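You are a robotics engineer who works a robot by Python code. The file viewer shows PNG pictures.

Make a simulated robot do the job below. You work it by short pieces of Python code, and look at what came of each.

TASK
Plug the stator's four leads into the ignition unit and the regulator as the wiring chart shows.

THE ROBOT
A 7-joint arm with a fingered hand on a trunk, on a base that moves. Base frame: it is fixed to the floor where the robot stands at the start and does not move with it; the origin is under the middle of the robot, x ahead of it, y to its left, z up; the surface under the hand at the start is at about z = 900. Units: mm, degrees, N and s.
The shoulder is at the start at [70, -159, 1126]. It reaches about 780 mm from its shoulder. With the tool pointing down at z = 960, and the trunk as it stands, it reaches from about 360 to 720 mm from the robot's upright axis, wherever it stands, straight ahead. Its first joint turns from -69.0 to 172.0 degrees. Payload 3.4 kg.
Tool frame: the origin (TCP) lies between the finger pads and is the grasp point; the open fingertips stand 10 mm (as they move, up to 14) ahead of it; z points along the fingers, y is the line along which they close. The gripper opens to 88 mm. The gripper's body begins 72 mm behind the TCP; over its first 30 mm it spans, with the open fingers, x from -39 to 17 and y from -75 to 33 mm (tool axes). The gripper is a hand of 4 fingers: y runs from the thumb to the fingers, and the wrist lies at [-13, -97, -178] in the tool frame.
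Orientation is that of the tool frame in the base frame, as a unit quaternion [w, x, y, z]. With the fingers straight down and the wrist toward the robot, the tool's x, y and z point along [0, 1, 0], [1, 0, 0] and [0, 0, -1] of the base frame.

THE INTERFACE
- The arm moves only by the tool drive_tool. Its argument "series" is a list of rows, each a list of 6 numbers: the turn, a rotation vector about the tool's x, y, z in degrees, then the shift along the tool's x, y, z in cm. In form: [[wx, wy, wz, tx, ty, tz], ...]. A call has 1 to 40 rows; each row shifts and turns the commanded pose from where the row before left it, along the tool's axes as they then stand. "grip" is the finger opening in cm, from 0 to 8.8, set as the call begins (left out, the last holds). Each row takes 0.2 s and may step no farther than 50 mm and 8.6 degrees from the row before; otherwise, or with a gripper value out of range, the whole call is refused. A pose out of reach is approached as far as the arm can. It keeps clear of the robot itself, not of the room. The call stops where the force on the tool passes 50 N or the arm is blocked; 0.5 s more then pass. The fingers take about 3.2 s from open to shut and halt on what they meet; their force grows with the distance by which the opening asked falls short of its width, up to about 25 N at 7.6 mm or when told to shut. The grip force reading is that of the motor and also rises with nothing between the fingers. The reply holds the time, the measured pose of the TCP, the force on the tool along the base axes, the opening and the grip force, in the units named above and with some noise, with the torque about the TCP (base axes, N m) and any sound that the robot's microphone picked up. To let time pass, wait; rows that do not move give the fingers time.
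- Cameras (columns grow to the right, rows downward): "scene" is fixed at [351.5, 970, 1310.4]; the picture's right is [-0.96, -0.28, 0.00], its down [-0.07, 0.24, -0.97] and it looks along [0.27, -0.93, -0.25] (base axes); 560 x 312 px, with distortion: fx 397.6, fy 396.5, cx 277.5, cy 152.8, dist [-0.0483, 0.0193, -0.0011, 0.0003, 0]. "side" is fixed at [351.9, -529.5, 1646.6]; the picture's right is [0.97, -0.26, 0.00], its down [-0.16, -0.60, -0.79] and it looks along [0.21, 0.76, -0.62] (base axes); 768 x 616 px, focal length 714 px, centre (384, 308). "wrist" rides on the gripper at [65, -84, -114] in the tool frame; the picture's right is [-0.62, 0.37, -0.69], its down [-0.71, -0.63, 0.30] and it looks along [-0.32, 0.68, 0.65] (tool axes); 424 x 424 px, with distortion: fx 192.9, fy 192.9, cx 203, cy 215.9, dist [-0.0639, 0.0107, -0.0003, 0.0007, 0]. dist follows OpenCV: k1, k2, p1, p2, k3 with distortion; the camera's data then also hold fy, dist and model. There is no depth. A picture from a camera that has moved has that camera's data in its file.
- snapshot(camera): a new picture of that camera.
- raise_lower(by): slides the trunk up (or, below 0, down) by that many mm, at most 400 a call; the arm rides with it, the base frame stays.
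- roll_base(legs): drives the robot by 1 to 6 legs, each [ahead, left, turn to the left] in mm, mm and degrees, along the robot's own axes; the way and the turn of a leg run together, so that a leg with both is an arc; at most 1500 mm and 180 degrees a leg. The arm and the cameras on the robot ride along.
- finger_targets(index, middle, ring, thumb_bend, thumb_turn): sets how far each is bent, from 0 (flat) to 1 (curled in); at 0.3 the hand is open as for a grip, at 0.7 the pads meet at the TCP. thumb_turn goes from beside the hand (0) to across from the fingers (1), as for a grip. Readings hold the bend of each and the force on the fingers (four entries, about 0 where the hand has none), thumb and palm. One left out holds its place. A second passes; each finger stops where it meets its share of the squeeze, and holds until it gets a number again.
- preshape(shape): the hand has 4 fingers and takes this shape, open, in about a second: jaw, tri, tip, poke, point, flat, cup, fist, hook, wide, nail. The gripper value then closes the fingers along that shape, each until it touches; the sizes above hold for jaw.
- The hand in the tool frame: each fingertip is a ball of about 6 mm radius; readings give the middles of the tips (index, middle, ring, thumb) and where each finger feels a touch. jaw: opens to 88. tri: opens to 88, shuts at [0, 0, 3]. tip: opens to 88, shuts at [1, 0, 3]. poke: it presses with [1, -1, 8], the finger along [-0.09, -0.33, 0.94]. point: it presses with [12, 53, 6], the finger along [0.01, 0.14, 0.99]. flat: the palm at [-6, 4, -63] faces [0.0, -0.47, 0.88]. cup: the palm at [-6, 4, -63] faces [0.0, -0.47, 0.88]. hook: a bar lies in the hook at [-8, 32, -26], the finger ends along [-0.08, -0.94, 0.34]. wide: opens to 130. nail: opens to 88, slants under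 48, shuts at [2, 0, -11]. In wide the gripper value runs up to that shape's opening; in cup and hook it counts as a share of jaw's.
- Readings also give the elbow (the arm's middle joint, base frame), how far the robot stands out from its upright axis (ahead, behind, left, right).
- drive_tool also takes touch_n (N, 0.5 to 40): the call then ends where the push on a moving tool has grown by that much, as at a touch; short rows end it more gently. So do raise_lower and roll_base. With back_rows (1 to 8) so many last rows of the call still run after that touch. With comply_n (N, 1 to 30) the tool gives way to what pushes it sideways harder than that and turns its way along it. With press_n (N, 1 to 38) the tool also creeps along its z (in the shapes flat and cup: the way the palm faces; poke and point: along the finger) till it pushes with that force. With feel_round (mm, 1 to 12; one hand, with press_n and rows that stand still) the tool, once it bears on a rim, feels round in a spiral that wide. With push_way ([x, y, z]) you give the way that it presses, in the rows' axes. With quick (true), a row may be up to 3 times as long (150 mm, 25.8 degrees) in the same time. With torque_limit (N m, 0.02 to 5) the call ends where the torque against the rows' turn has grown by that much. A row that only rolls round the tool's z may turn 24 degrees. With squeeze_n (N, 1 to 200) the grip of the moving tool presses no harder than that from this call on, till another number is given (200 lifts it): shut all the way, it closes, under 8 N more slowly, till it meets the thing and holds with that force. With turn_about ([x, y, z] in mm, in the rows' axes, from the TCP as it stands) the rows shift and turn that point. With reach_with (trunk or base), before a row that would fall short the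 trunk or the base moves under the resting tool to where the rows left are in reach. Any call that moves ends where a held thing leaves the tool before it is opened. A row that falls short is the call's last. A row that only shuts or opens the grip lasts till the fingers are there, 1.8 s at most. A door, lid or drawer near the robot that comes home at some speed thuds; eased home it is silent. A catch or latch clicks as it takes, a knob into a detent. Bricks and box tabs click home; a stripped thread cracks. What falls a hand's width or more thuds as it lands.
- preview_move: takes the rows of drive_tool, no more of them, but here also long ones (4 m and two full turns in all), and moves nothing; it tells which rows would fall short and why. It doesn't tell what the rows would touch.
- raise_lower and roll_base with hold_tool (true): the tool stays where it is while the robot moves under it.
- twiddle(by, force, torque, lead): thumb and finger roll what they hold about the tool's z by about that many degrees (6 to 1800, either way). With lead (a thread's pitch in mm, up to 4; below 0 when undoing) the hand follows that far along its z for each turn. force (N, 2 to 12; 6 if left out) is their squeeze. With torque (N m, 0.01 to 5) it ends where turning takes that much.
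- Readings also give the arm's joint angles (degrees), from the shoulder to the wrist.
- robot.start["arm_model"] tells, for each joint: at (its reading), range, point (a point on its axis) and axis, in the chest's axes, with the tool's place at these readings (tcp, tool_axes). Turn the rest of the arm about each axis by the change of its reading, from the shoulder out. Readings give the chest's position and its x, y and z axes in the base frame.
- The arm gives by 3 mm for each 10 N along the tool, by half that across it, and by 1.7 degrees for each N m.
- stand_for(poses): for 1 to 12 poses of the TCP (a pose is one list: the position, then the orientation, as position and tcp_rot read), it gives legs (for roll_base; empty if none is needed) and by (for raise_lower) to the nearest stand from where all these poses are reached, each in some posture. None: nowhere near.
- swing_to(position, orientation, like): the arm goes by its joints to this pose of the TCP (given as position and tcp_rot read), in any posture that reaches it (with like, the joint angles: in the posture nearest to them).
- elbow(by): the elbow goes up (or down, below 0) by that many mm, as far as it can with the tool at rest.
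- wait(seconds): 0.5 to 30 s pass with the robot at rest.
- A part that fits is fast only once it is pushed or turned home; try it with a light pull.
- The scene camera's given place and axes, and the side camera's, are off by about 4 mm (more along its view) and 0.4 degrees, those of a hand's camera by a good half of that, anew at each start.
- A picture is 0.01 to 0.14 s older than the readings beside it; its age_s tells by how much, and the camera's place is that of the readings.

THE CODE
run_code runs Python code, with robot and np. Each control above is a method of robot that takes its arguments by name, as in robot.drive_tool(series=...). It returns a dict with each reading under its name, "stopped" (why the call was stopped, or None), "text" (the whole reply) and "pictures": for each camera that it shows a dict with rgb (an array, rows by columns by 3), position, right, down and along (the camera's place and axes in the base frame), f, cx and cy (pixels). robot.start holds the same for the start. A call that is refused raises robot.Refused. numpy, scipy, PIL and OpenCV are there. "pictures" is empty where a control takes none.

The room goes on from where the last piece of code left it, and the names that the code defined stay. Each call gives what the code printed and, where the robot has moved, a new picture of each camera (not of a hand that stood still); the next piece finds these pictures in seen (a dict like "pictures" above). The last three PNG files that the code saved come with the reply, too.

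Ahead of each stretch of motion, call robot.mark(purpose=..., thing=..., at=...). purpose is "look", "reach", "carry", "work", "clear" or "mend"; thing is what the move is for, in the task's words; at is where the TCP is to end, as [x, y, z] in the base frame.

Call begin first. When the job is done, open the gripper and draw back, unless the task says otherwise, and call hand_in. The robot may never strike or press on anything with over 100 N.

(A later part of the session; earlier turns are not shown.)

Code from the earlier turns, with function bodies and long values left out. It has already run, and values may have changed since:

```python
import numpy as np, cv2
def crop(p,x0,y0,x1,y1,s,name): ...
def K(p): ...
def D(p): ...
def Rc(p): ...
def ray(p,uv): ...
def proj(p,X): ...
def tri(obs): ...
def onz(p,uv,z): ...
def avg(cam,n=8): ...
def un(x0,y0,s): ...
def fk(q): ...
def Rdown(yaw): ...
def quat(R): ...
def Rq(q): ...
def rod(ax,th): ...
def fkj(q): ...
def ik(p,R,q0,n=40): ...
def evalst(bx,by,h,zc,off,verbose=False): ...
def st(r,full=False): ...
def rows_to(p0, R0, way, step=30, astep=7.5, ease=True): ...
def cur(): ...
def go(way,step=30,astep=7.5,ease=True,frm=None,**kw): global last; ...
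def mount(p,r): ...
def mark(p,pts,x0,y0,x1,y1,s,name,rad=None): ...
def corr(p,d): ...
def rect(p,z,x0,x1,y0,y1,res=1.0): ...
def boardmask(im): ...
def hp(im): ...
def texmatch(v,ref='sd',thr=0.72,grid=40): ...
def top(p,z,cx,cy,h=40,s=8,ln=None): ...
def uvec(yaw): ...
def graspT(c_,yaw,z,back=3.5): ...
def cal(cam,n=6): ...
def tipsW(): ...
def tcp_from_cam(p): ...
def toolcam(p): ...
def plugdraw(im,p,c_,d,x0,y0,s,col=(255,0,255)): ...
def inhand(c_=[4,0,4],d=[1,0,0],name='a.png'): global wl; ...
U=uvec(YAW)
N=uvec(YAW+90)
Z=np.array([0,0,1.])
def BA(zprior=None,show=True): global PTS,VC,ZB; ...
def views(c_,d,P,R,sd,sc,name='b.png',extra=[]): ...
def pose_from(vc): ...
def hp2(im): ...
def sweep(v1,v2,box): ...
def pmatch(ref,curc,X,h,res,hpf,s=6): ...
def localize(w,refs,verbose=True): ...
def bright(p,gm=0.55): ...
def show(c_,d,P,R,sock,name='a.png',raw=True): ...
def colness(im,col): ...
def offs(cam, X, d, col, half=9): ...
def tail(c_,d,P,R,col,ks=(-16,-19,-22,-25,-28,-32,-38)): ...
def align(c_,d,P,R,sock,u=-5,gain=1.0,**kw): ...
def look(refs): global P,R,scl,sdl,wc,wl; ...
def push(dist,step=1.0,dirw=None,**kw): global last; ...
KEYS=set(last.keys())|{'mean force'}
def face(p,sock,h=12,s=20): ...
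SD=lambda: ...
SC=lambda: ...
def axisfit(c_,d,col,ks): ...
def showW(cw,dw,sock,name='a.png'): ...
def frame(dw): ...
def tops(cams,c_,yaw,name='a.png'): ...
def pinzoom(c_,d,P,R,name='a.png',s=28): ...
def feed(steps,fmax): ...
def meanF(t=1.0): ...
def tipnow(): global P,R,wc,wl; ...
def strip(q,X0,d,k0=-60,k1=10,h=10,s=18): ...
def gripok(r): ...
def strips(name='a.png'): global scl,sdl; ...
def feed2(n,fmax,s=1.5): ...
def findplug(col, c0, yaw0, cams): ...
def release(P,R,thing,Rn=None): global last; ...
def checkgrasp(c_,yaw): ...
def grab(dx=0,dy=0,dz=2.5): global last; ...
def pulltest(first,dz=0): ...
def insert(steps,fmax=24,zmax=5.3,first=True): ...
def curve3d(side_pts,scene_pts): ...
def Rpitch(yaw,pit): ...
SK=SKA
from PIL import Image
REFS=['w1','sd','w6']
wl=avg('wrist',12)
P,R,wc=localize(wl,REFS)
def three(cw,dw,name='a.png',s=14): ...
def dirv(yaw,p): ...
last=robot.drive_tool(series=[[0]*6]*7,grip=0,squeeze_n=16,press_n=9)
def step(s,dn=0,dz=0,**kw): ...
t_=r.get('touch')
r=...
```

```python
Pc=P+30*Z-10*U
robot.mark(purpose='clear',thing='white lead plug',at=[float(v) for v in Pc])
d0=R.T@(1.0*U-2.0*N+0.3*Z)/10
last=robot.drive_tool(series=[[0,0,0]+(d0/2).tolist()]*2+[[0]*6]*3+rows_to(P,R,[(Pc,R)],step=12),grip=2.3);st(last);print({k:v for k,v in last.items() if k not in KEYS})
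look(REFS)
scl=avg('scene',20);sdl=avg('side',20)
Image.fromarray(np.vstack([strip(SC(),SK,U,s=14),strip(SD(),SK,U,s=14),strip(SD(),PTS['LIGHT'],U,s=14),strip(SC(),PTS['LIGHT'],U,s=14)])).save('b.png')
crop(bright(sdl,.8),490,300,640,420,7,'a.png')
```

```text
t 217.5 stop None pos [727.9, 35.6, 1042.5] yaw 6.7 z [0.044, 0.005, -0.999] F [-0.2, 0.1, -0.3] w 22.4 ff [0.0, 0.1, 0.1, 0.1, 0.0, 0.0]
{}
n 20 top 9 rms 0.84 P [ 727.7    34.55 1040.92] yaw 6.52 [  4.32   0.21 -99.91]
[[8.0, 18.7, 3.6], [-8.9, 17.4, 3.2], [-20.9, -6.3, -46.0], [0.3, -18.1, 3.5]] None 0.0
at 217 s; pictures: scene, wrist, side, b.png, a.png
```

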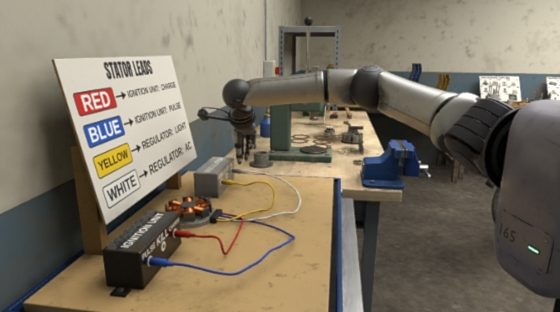

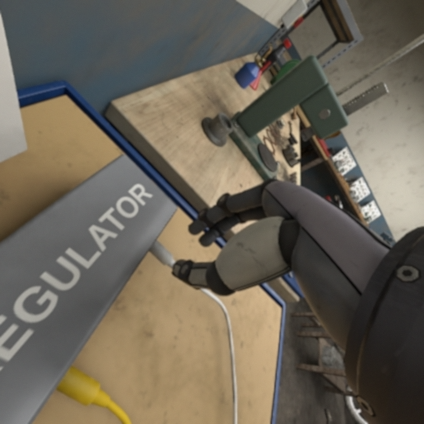

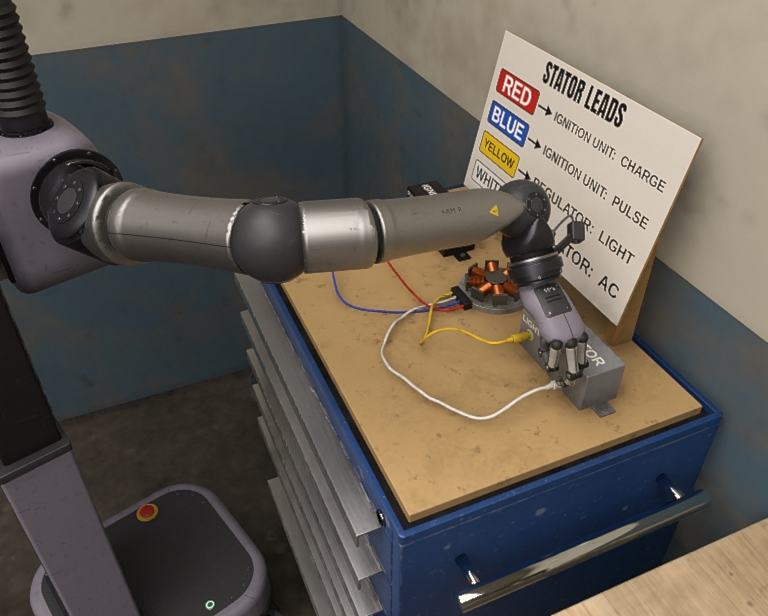

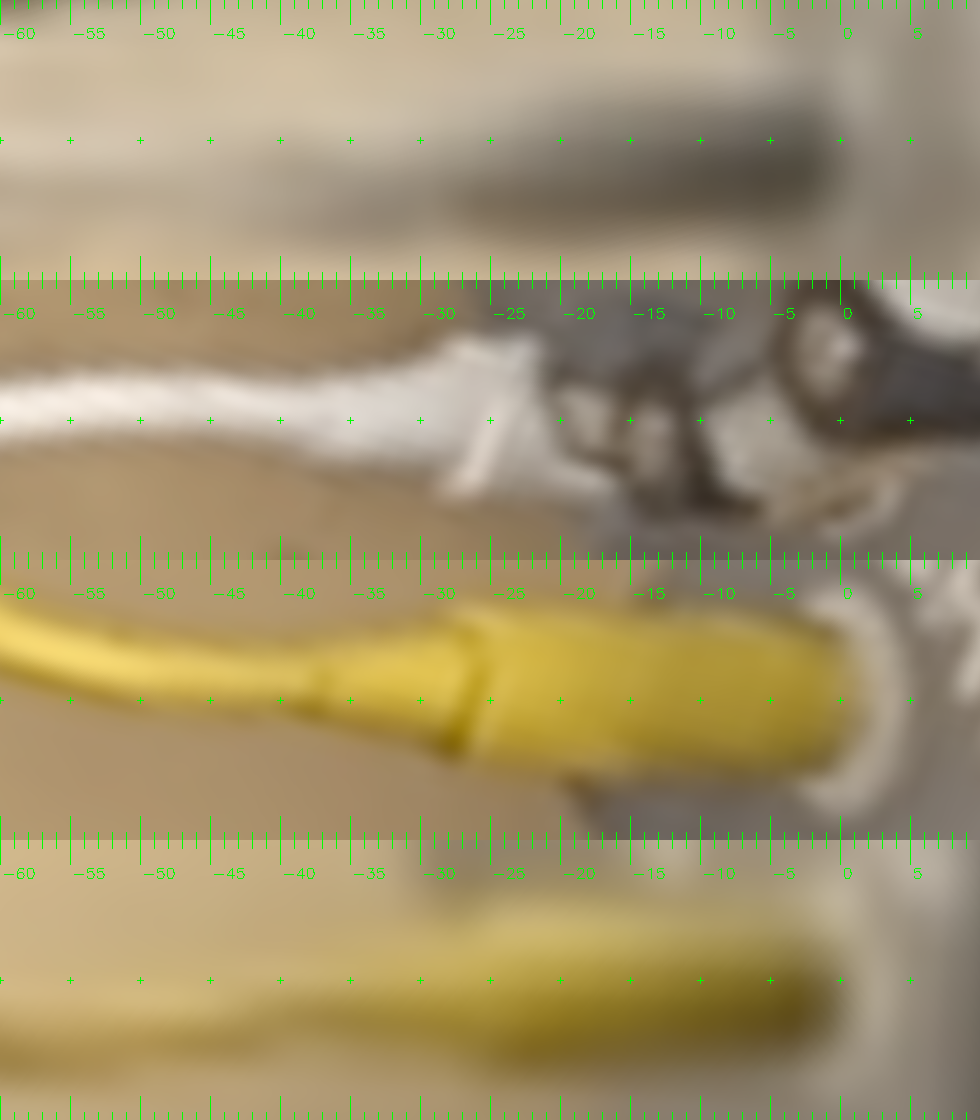

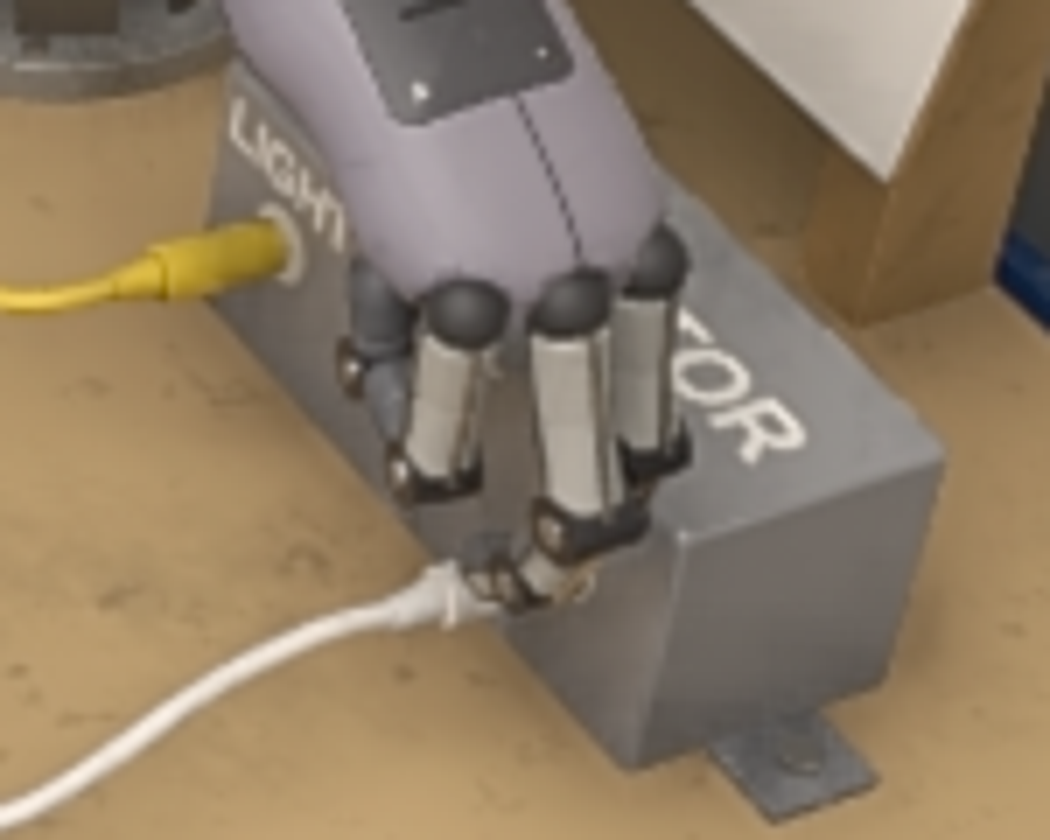

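```python
p0,R0=cur()
way=[(p0+[-35,-3,45],Rpitch(9,2)),(np.array([530,20,1160.]),Rdown(25))]
t=robot.preview_move(series=rows_to(p0,R0,way,28,6,True))['text'];print(t)
if t.startswith('every row'):
    robot.mark(purpose='clear',thing='the plugged leads',at=[530.,20.,1160.])
    go(way,28,6,grip=7.0);print({k:v for k,v in last.items() if k not in KEYS})
    scl=avg('scene',20);sdl=avg('side',20)
    Image.fromarray(np.vstack([np.hstack([strip(SD(),PTS[k],U,k0=-45,s=13),strip(SC(),PTS[k],U,k0=-45,s=13)]) for k in('PULSE','CHARGE','LIGHT','AC')])).save('b.png')
    crop(bright(sdl,.8),310,150,660,440,3,'a.png')
    crop(bright(scl,.8),40,50,340,300,4,'c.png')
```

```text
every row is in reach
fingertips at the last pose, as now bent (base frame): [[545.0, 8.0, 1156.0], [531.0, 2.0, 1157.0], [509.0, 18.0, 1207.0], [523.0, 38.0, 1157.0]]
t 221.1 stop None pos [529.5, 20.3, 1160.2] yaw 24.7 z [-0.004, -0.001, -1.0] F [-0.4, -0.9, 0.2] w 70.8 ff [0.0, 0.0, 0.1, 0.1, 0.0, 0.0]
{}
at 221 s; pictures: scene, wrist, side, b.png, a.png, c.png
```

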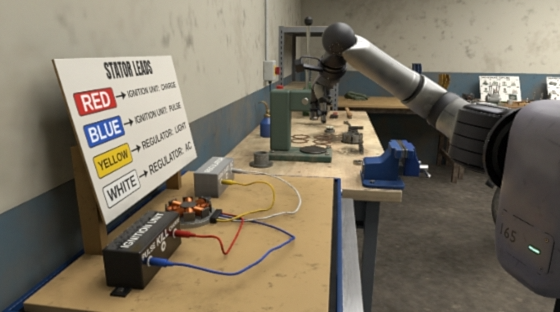

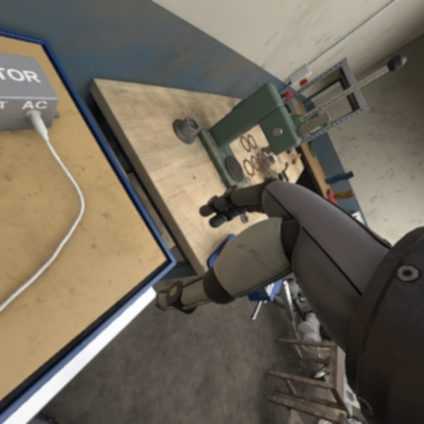

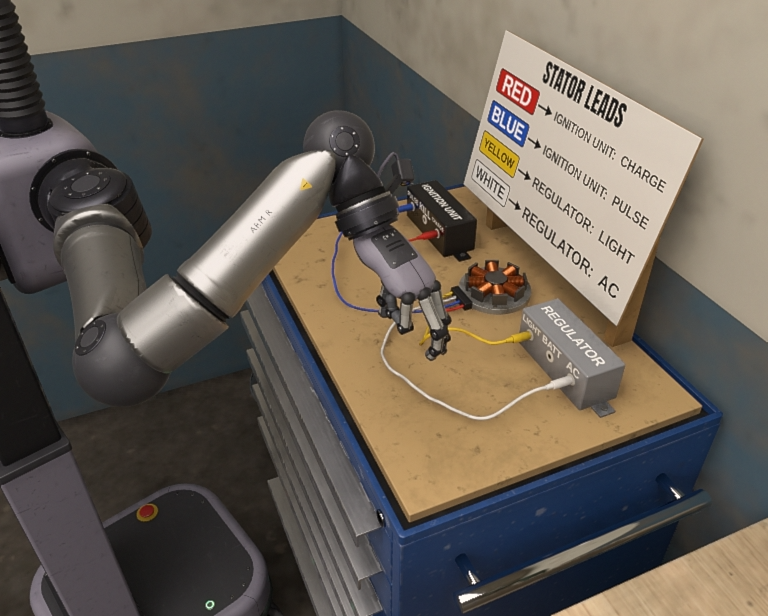

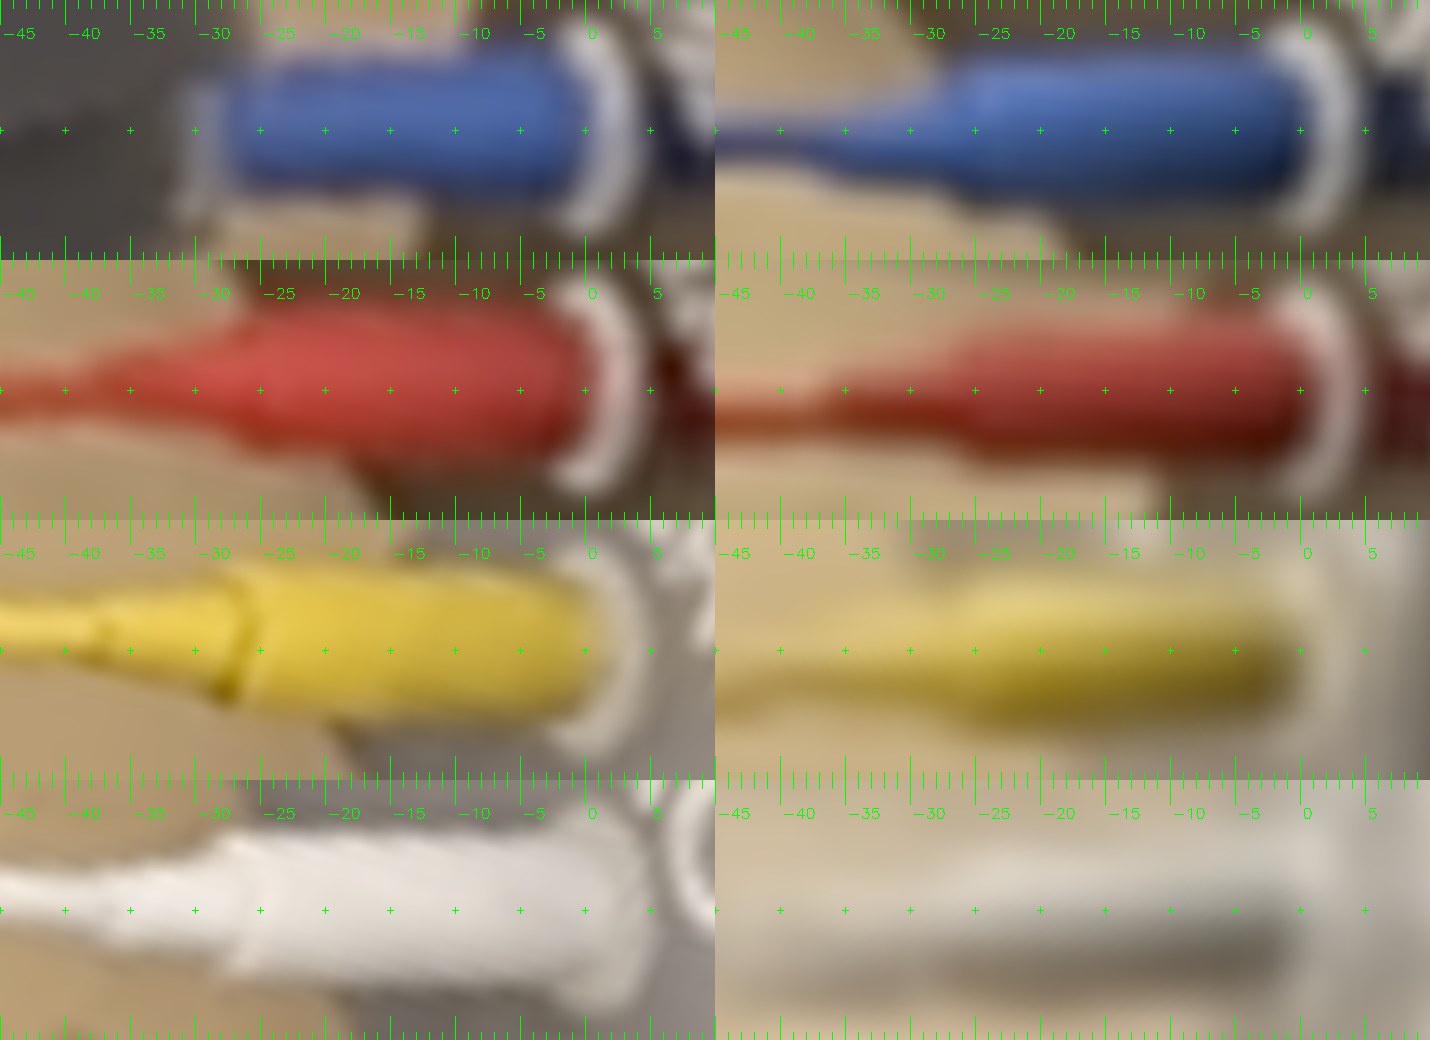

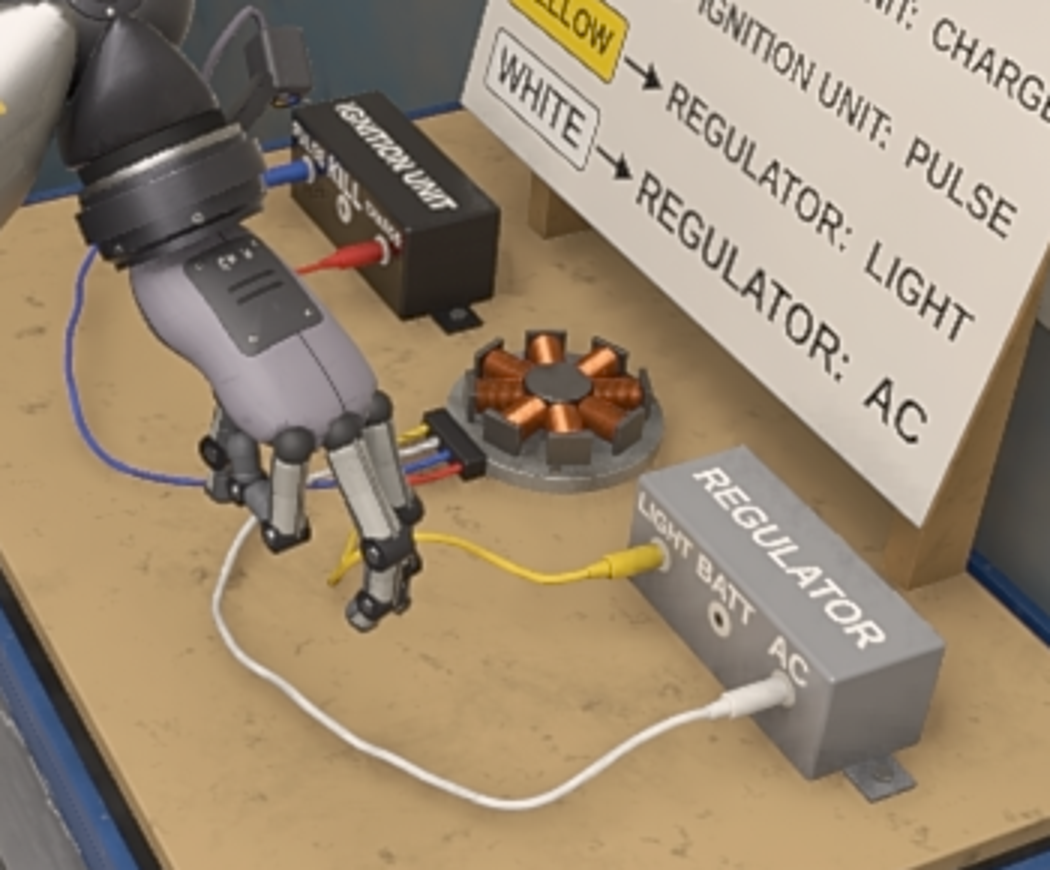

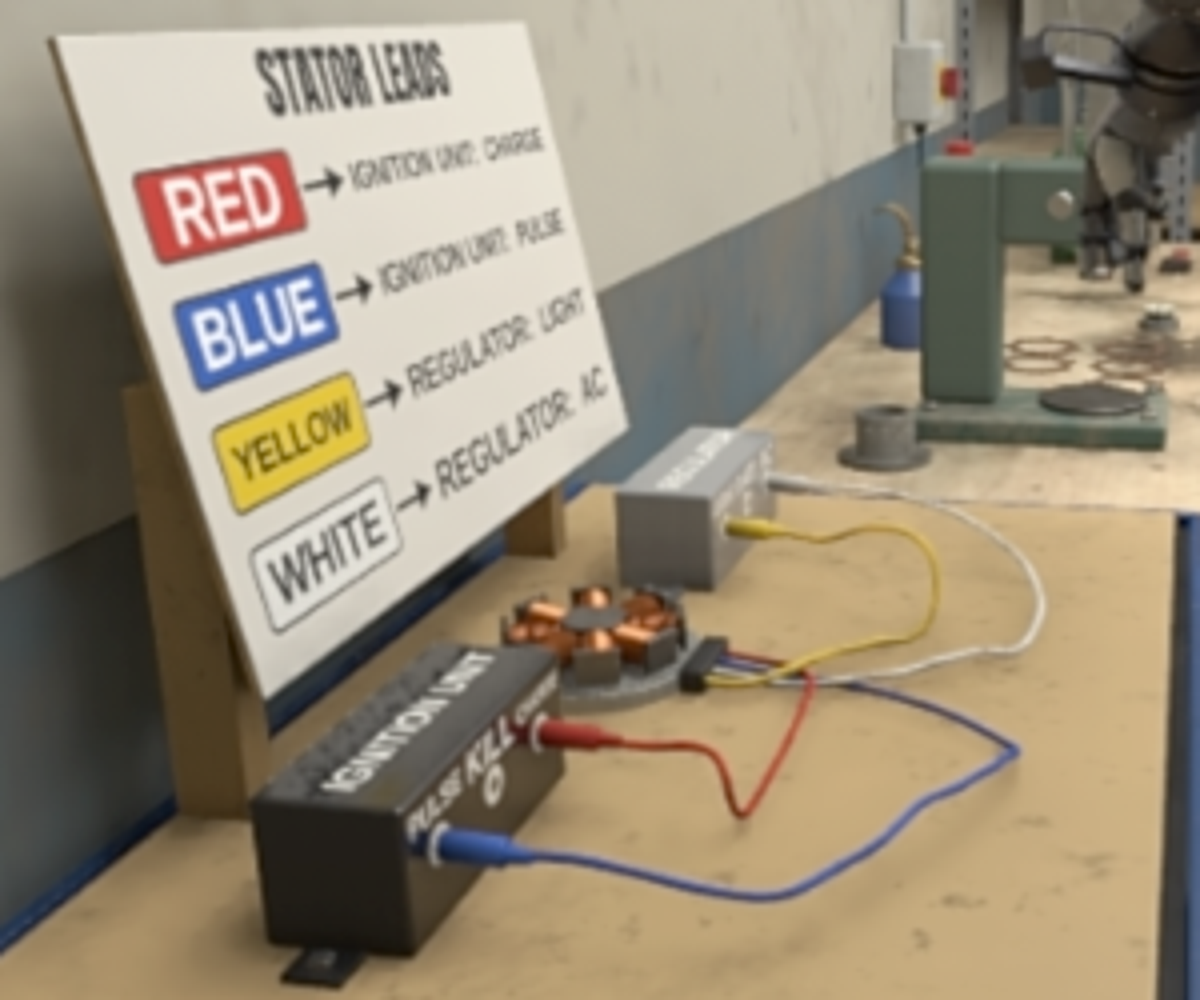

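Request:
hand_in()

```text
Handed in.
```

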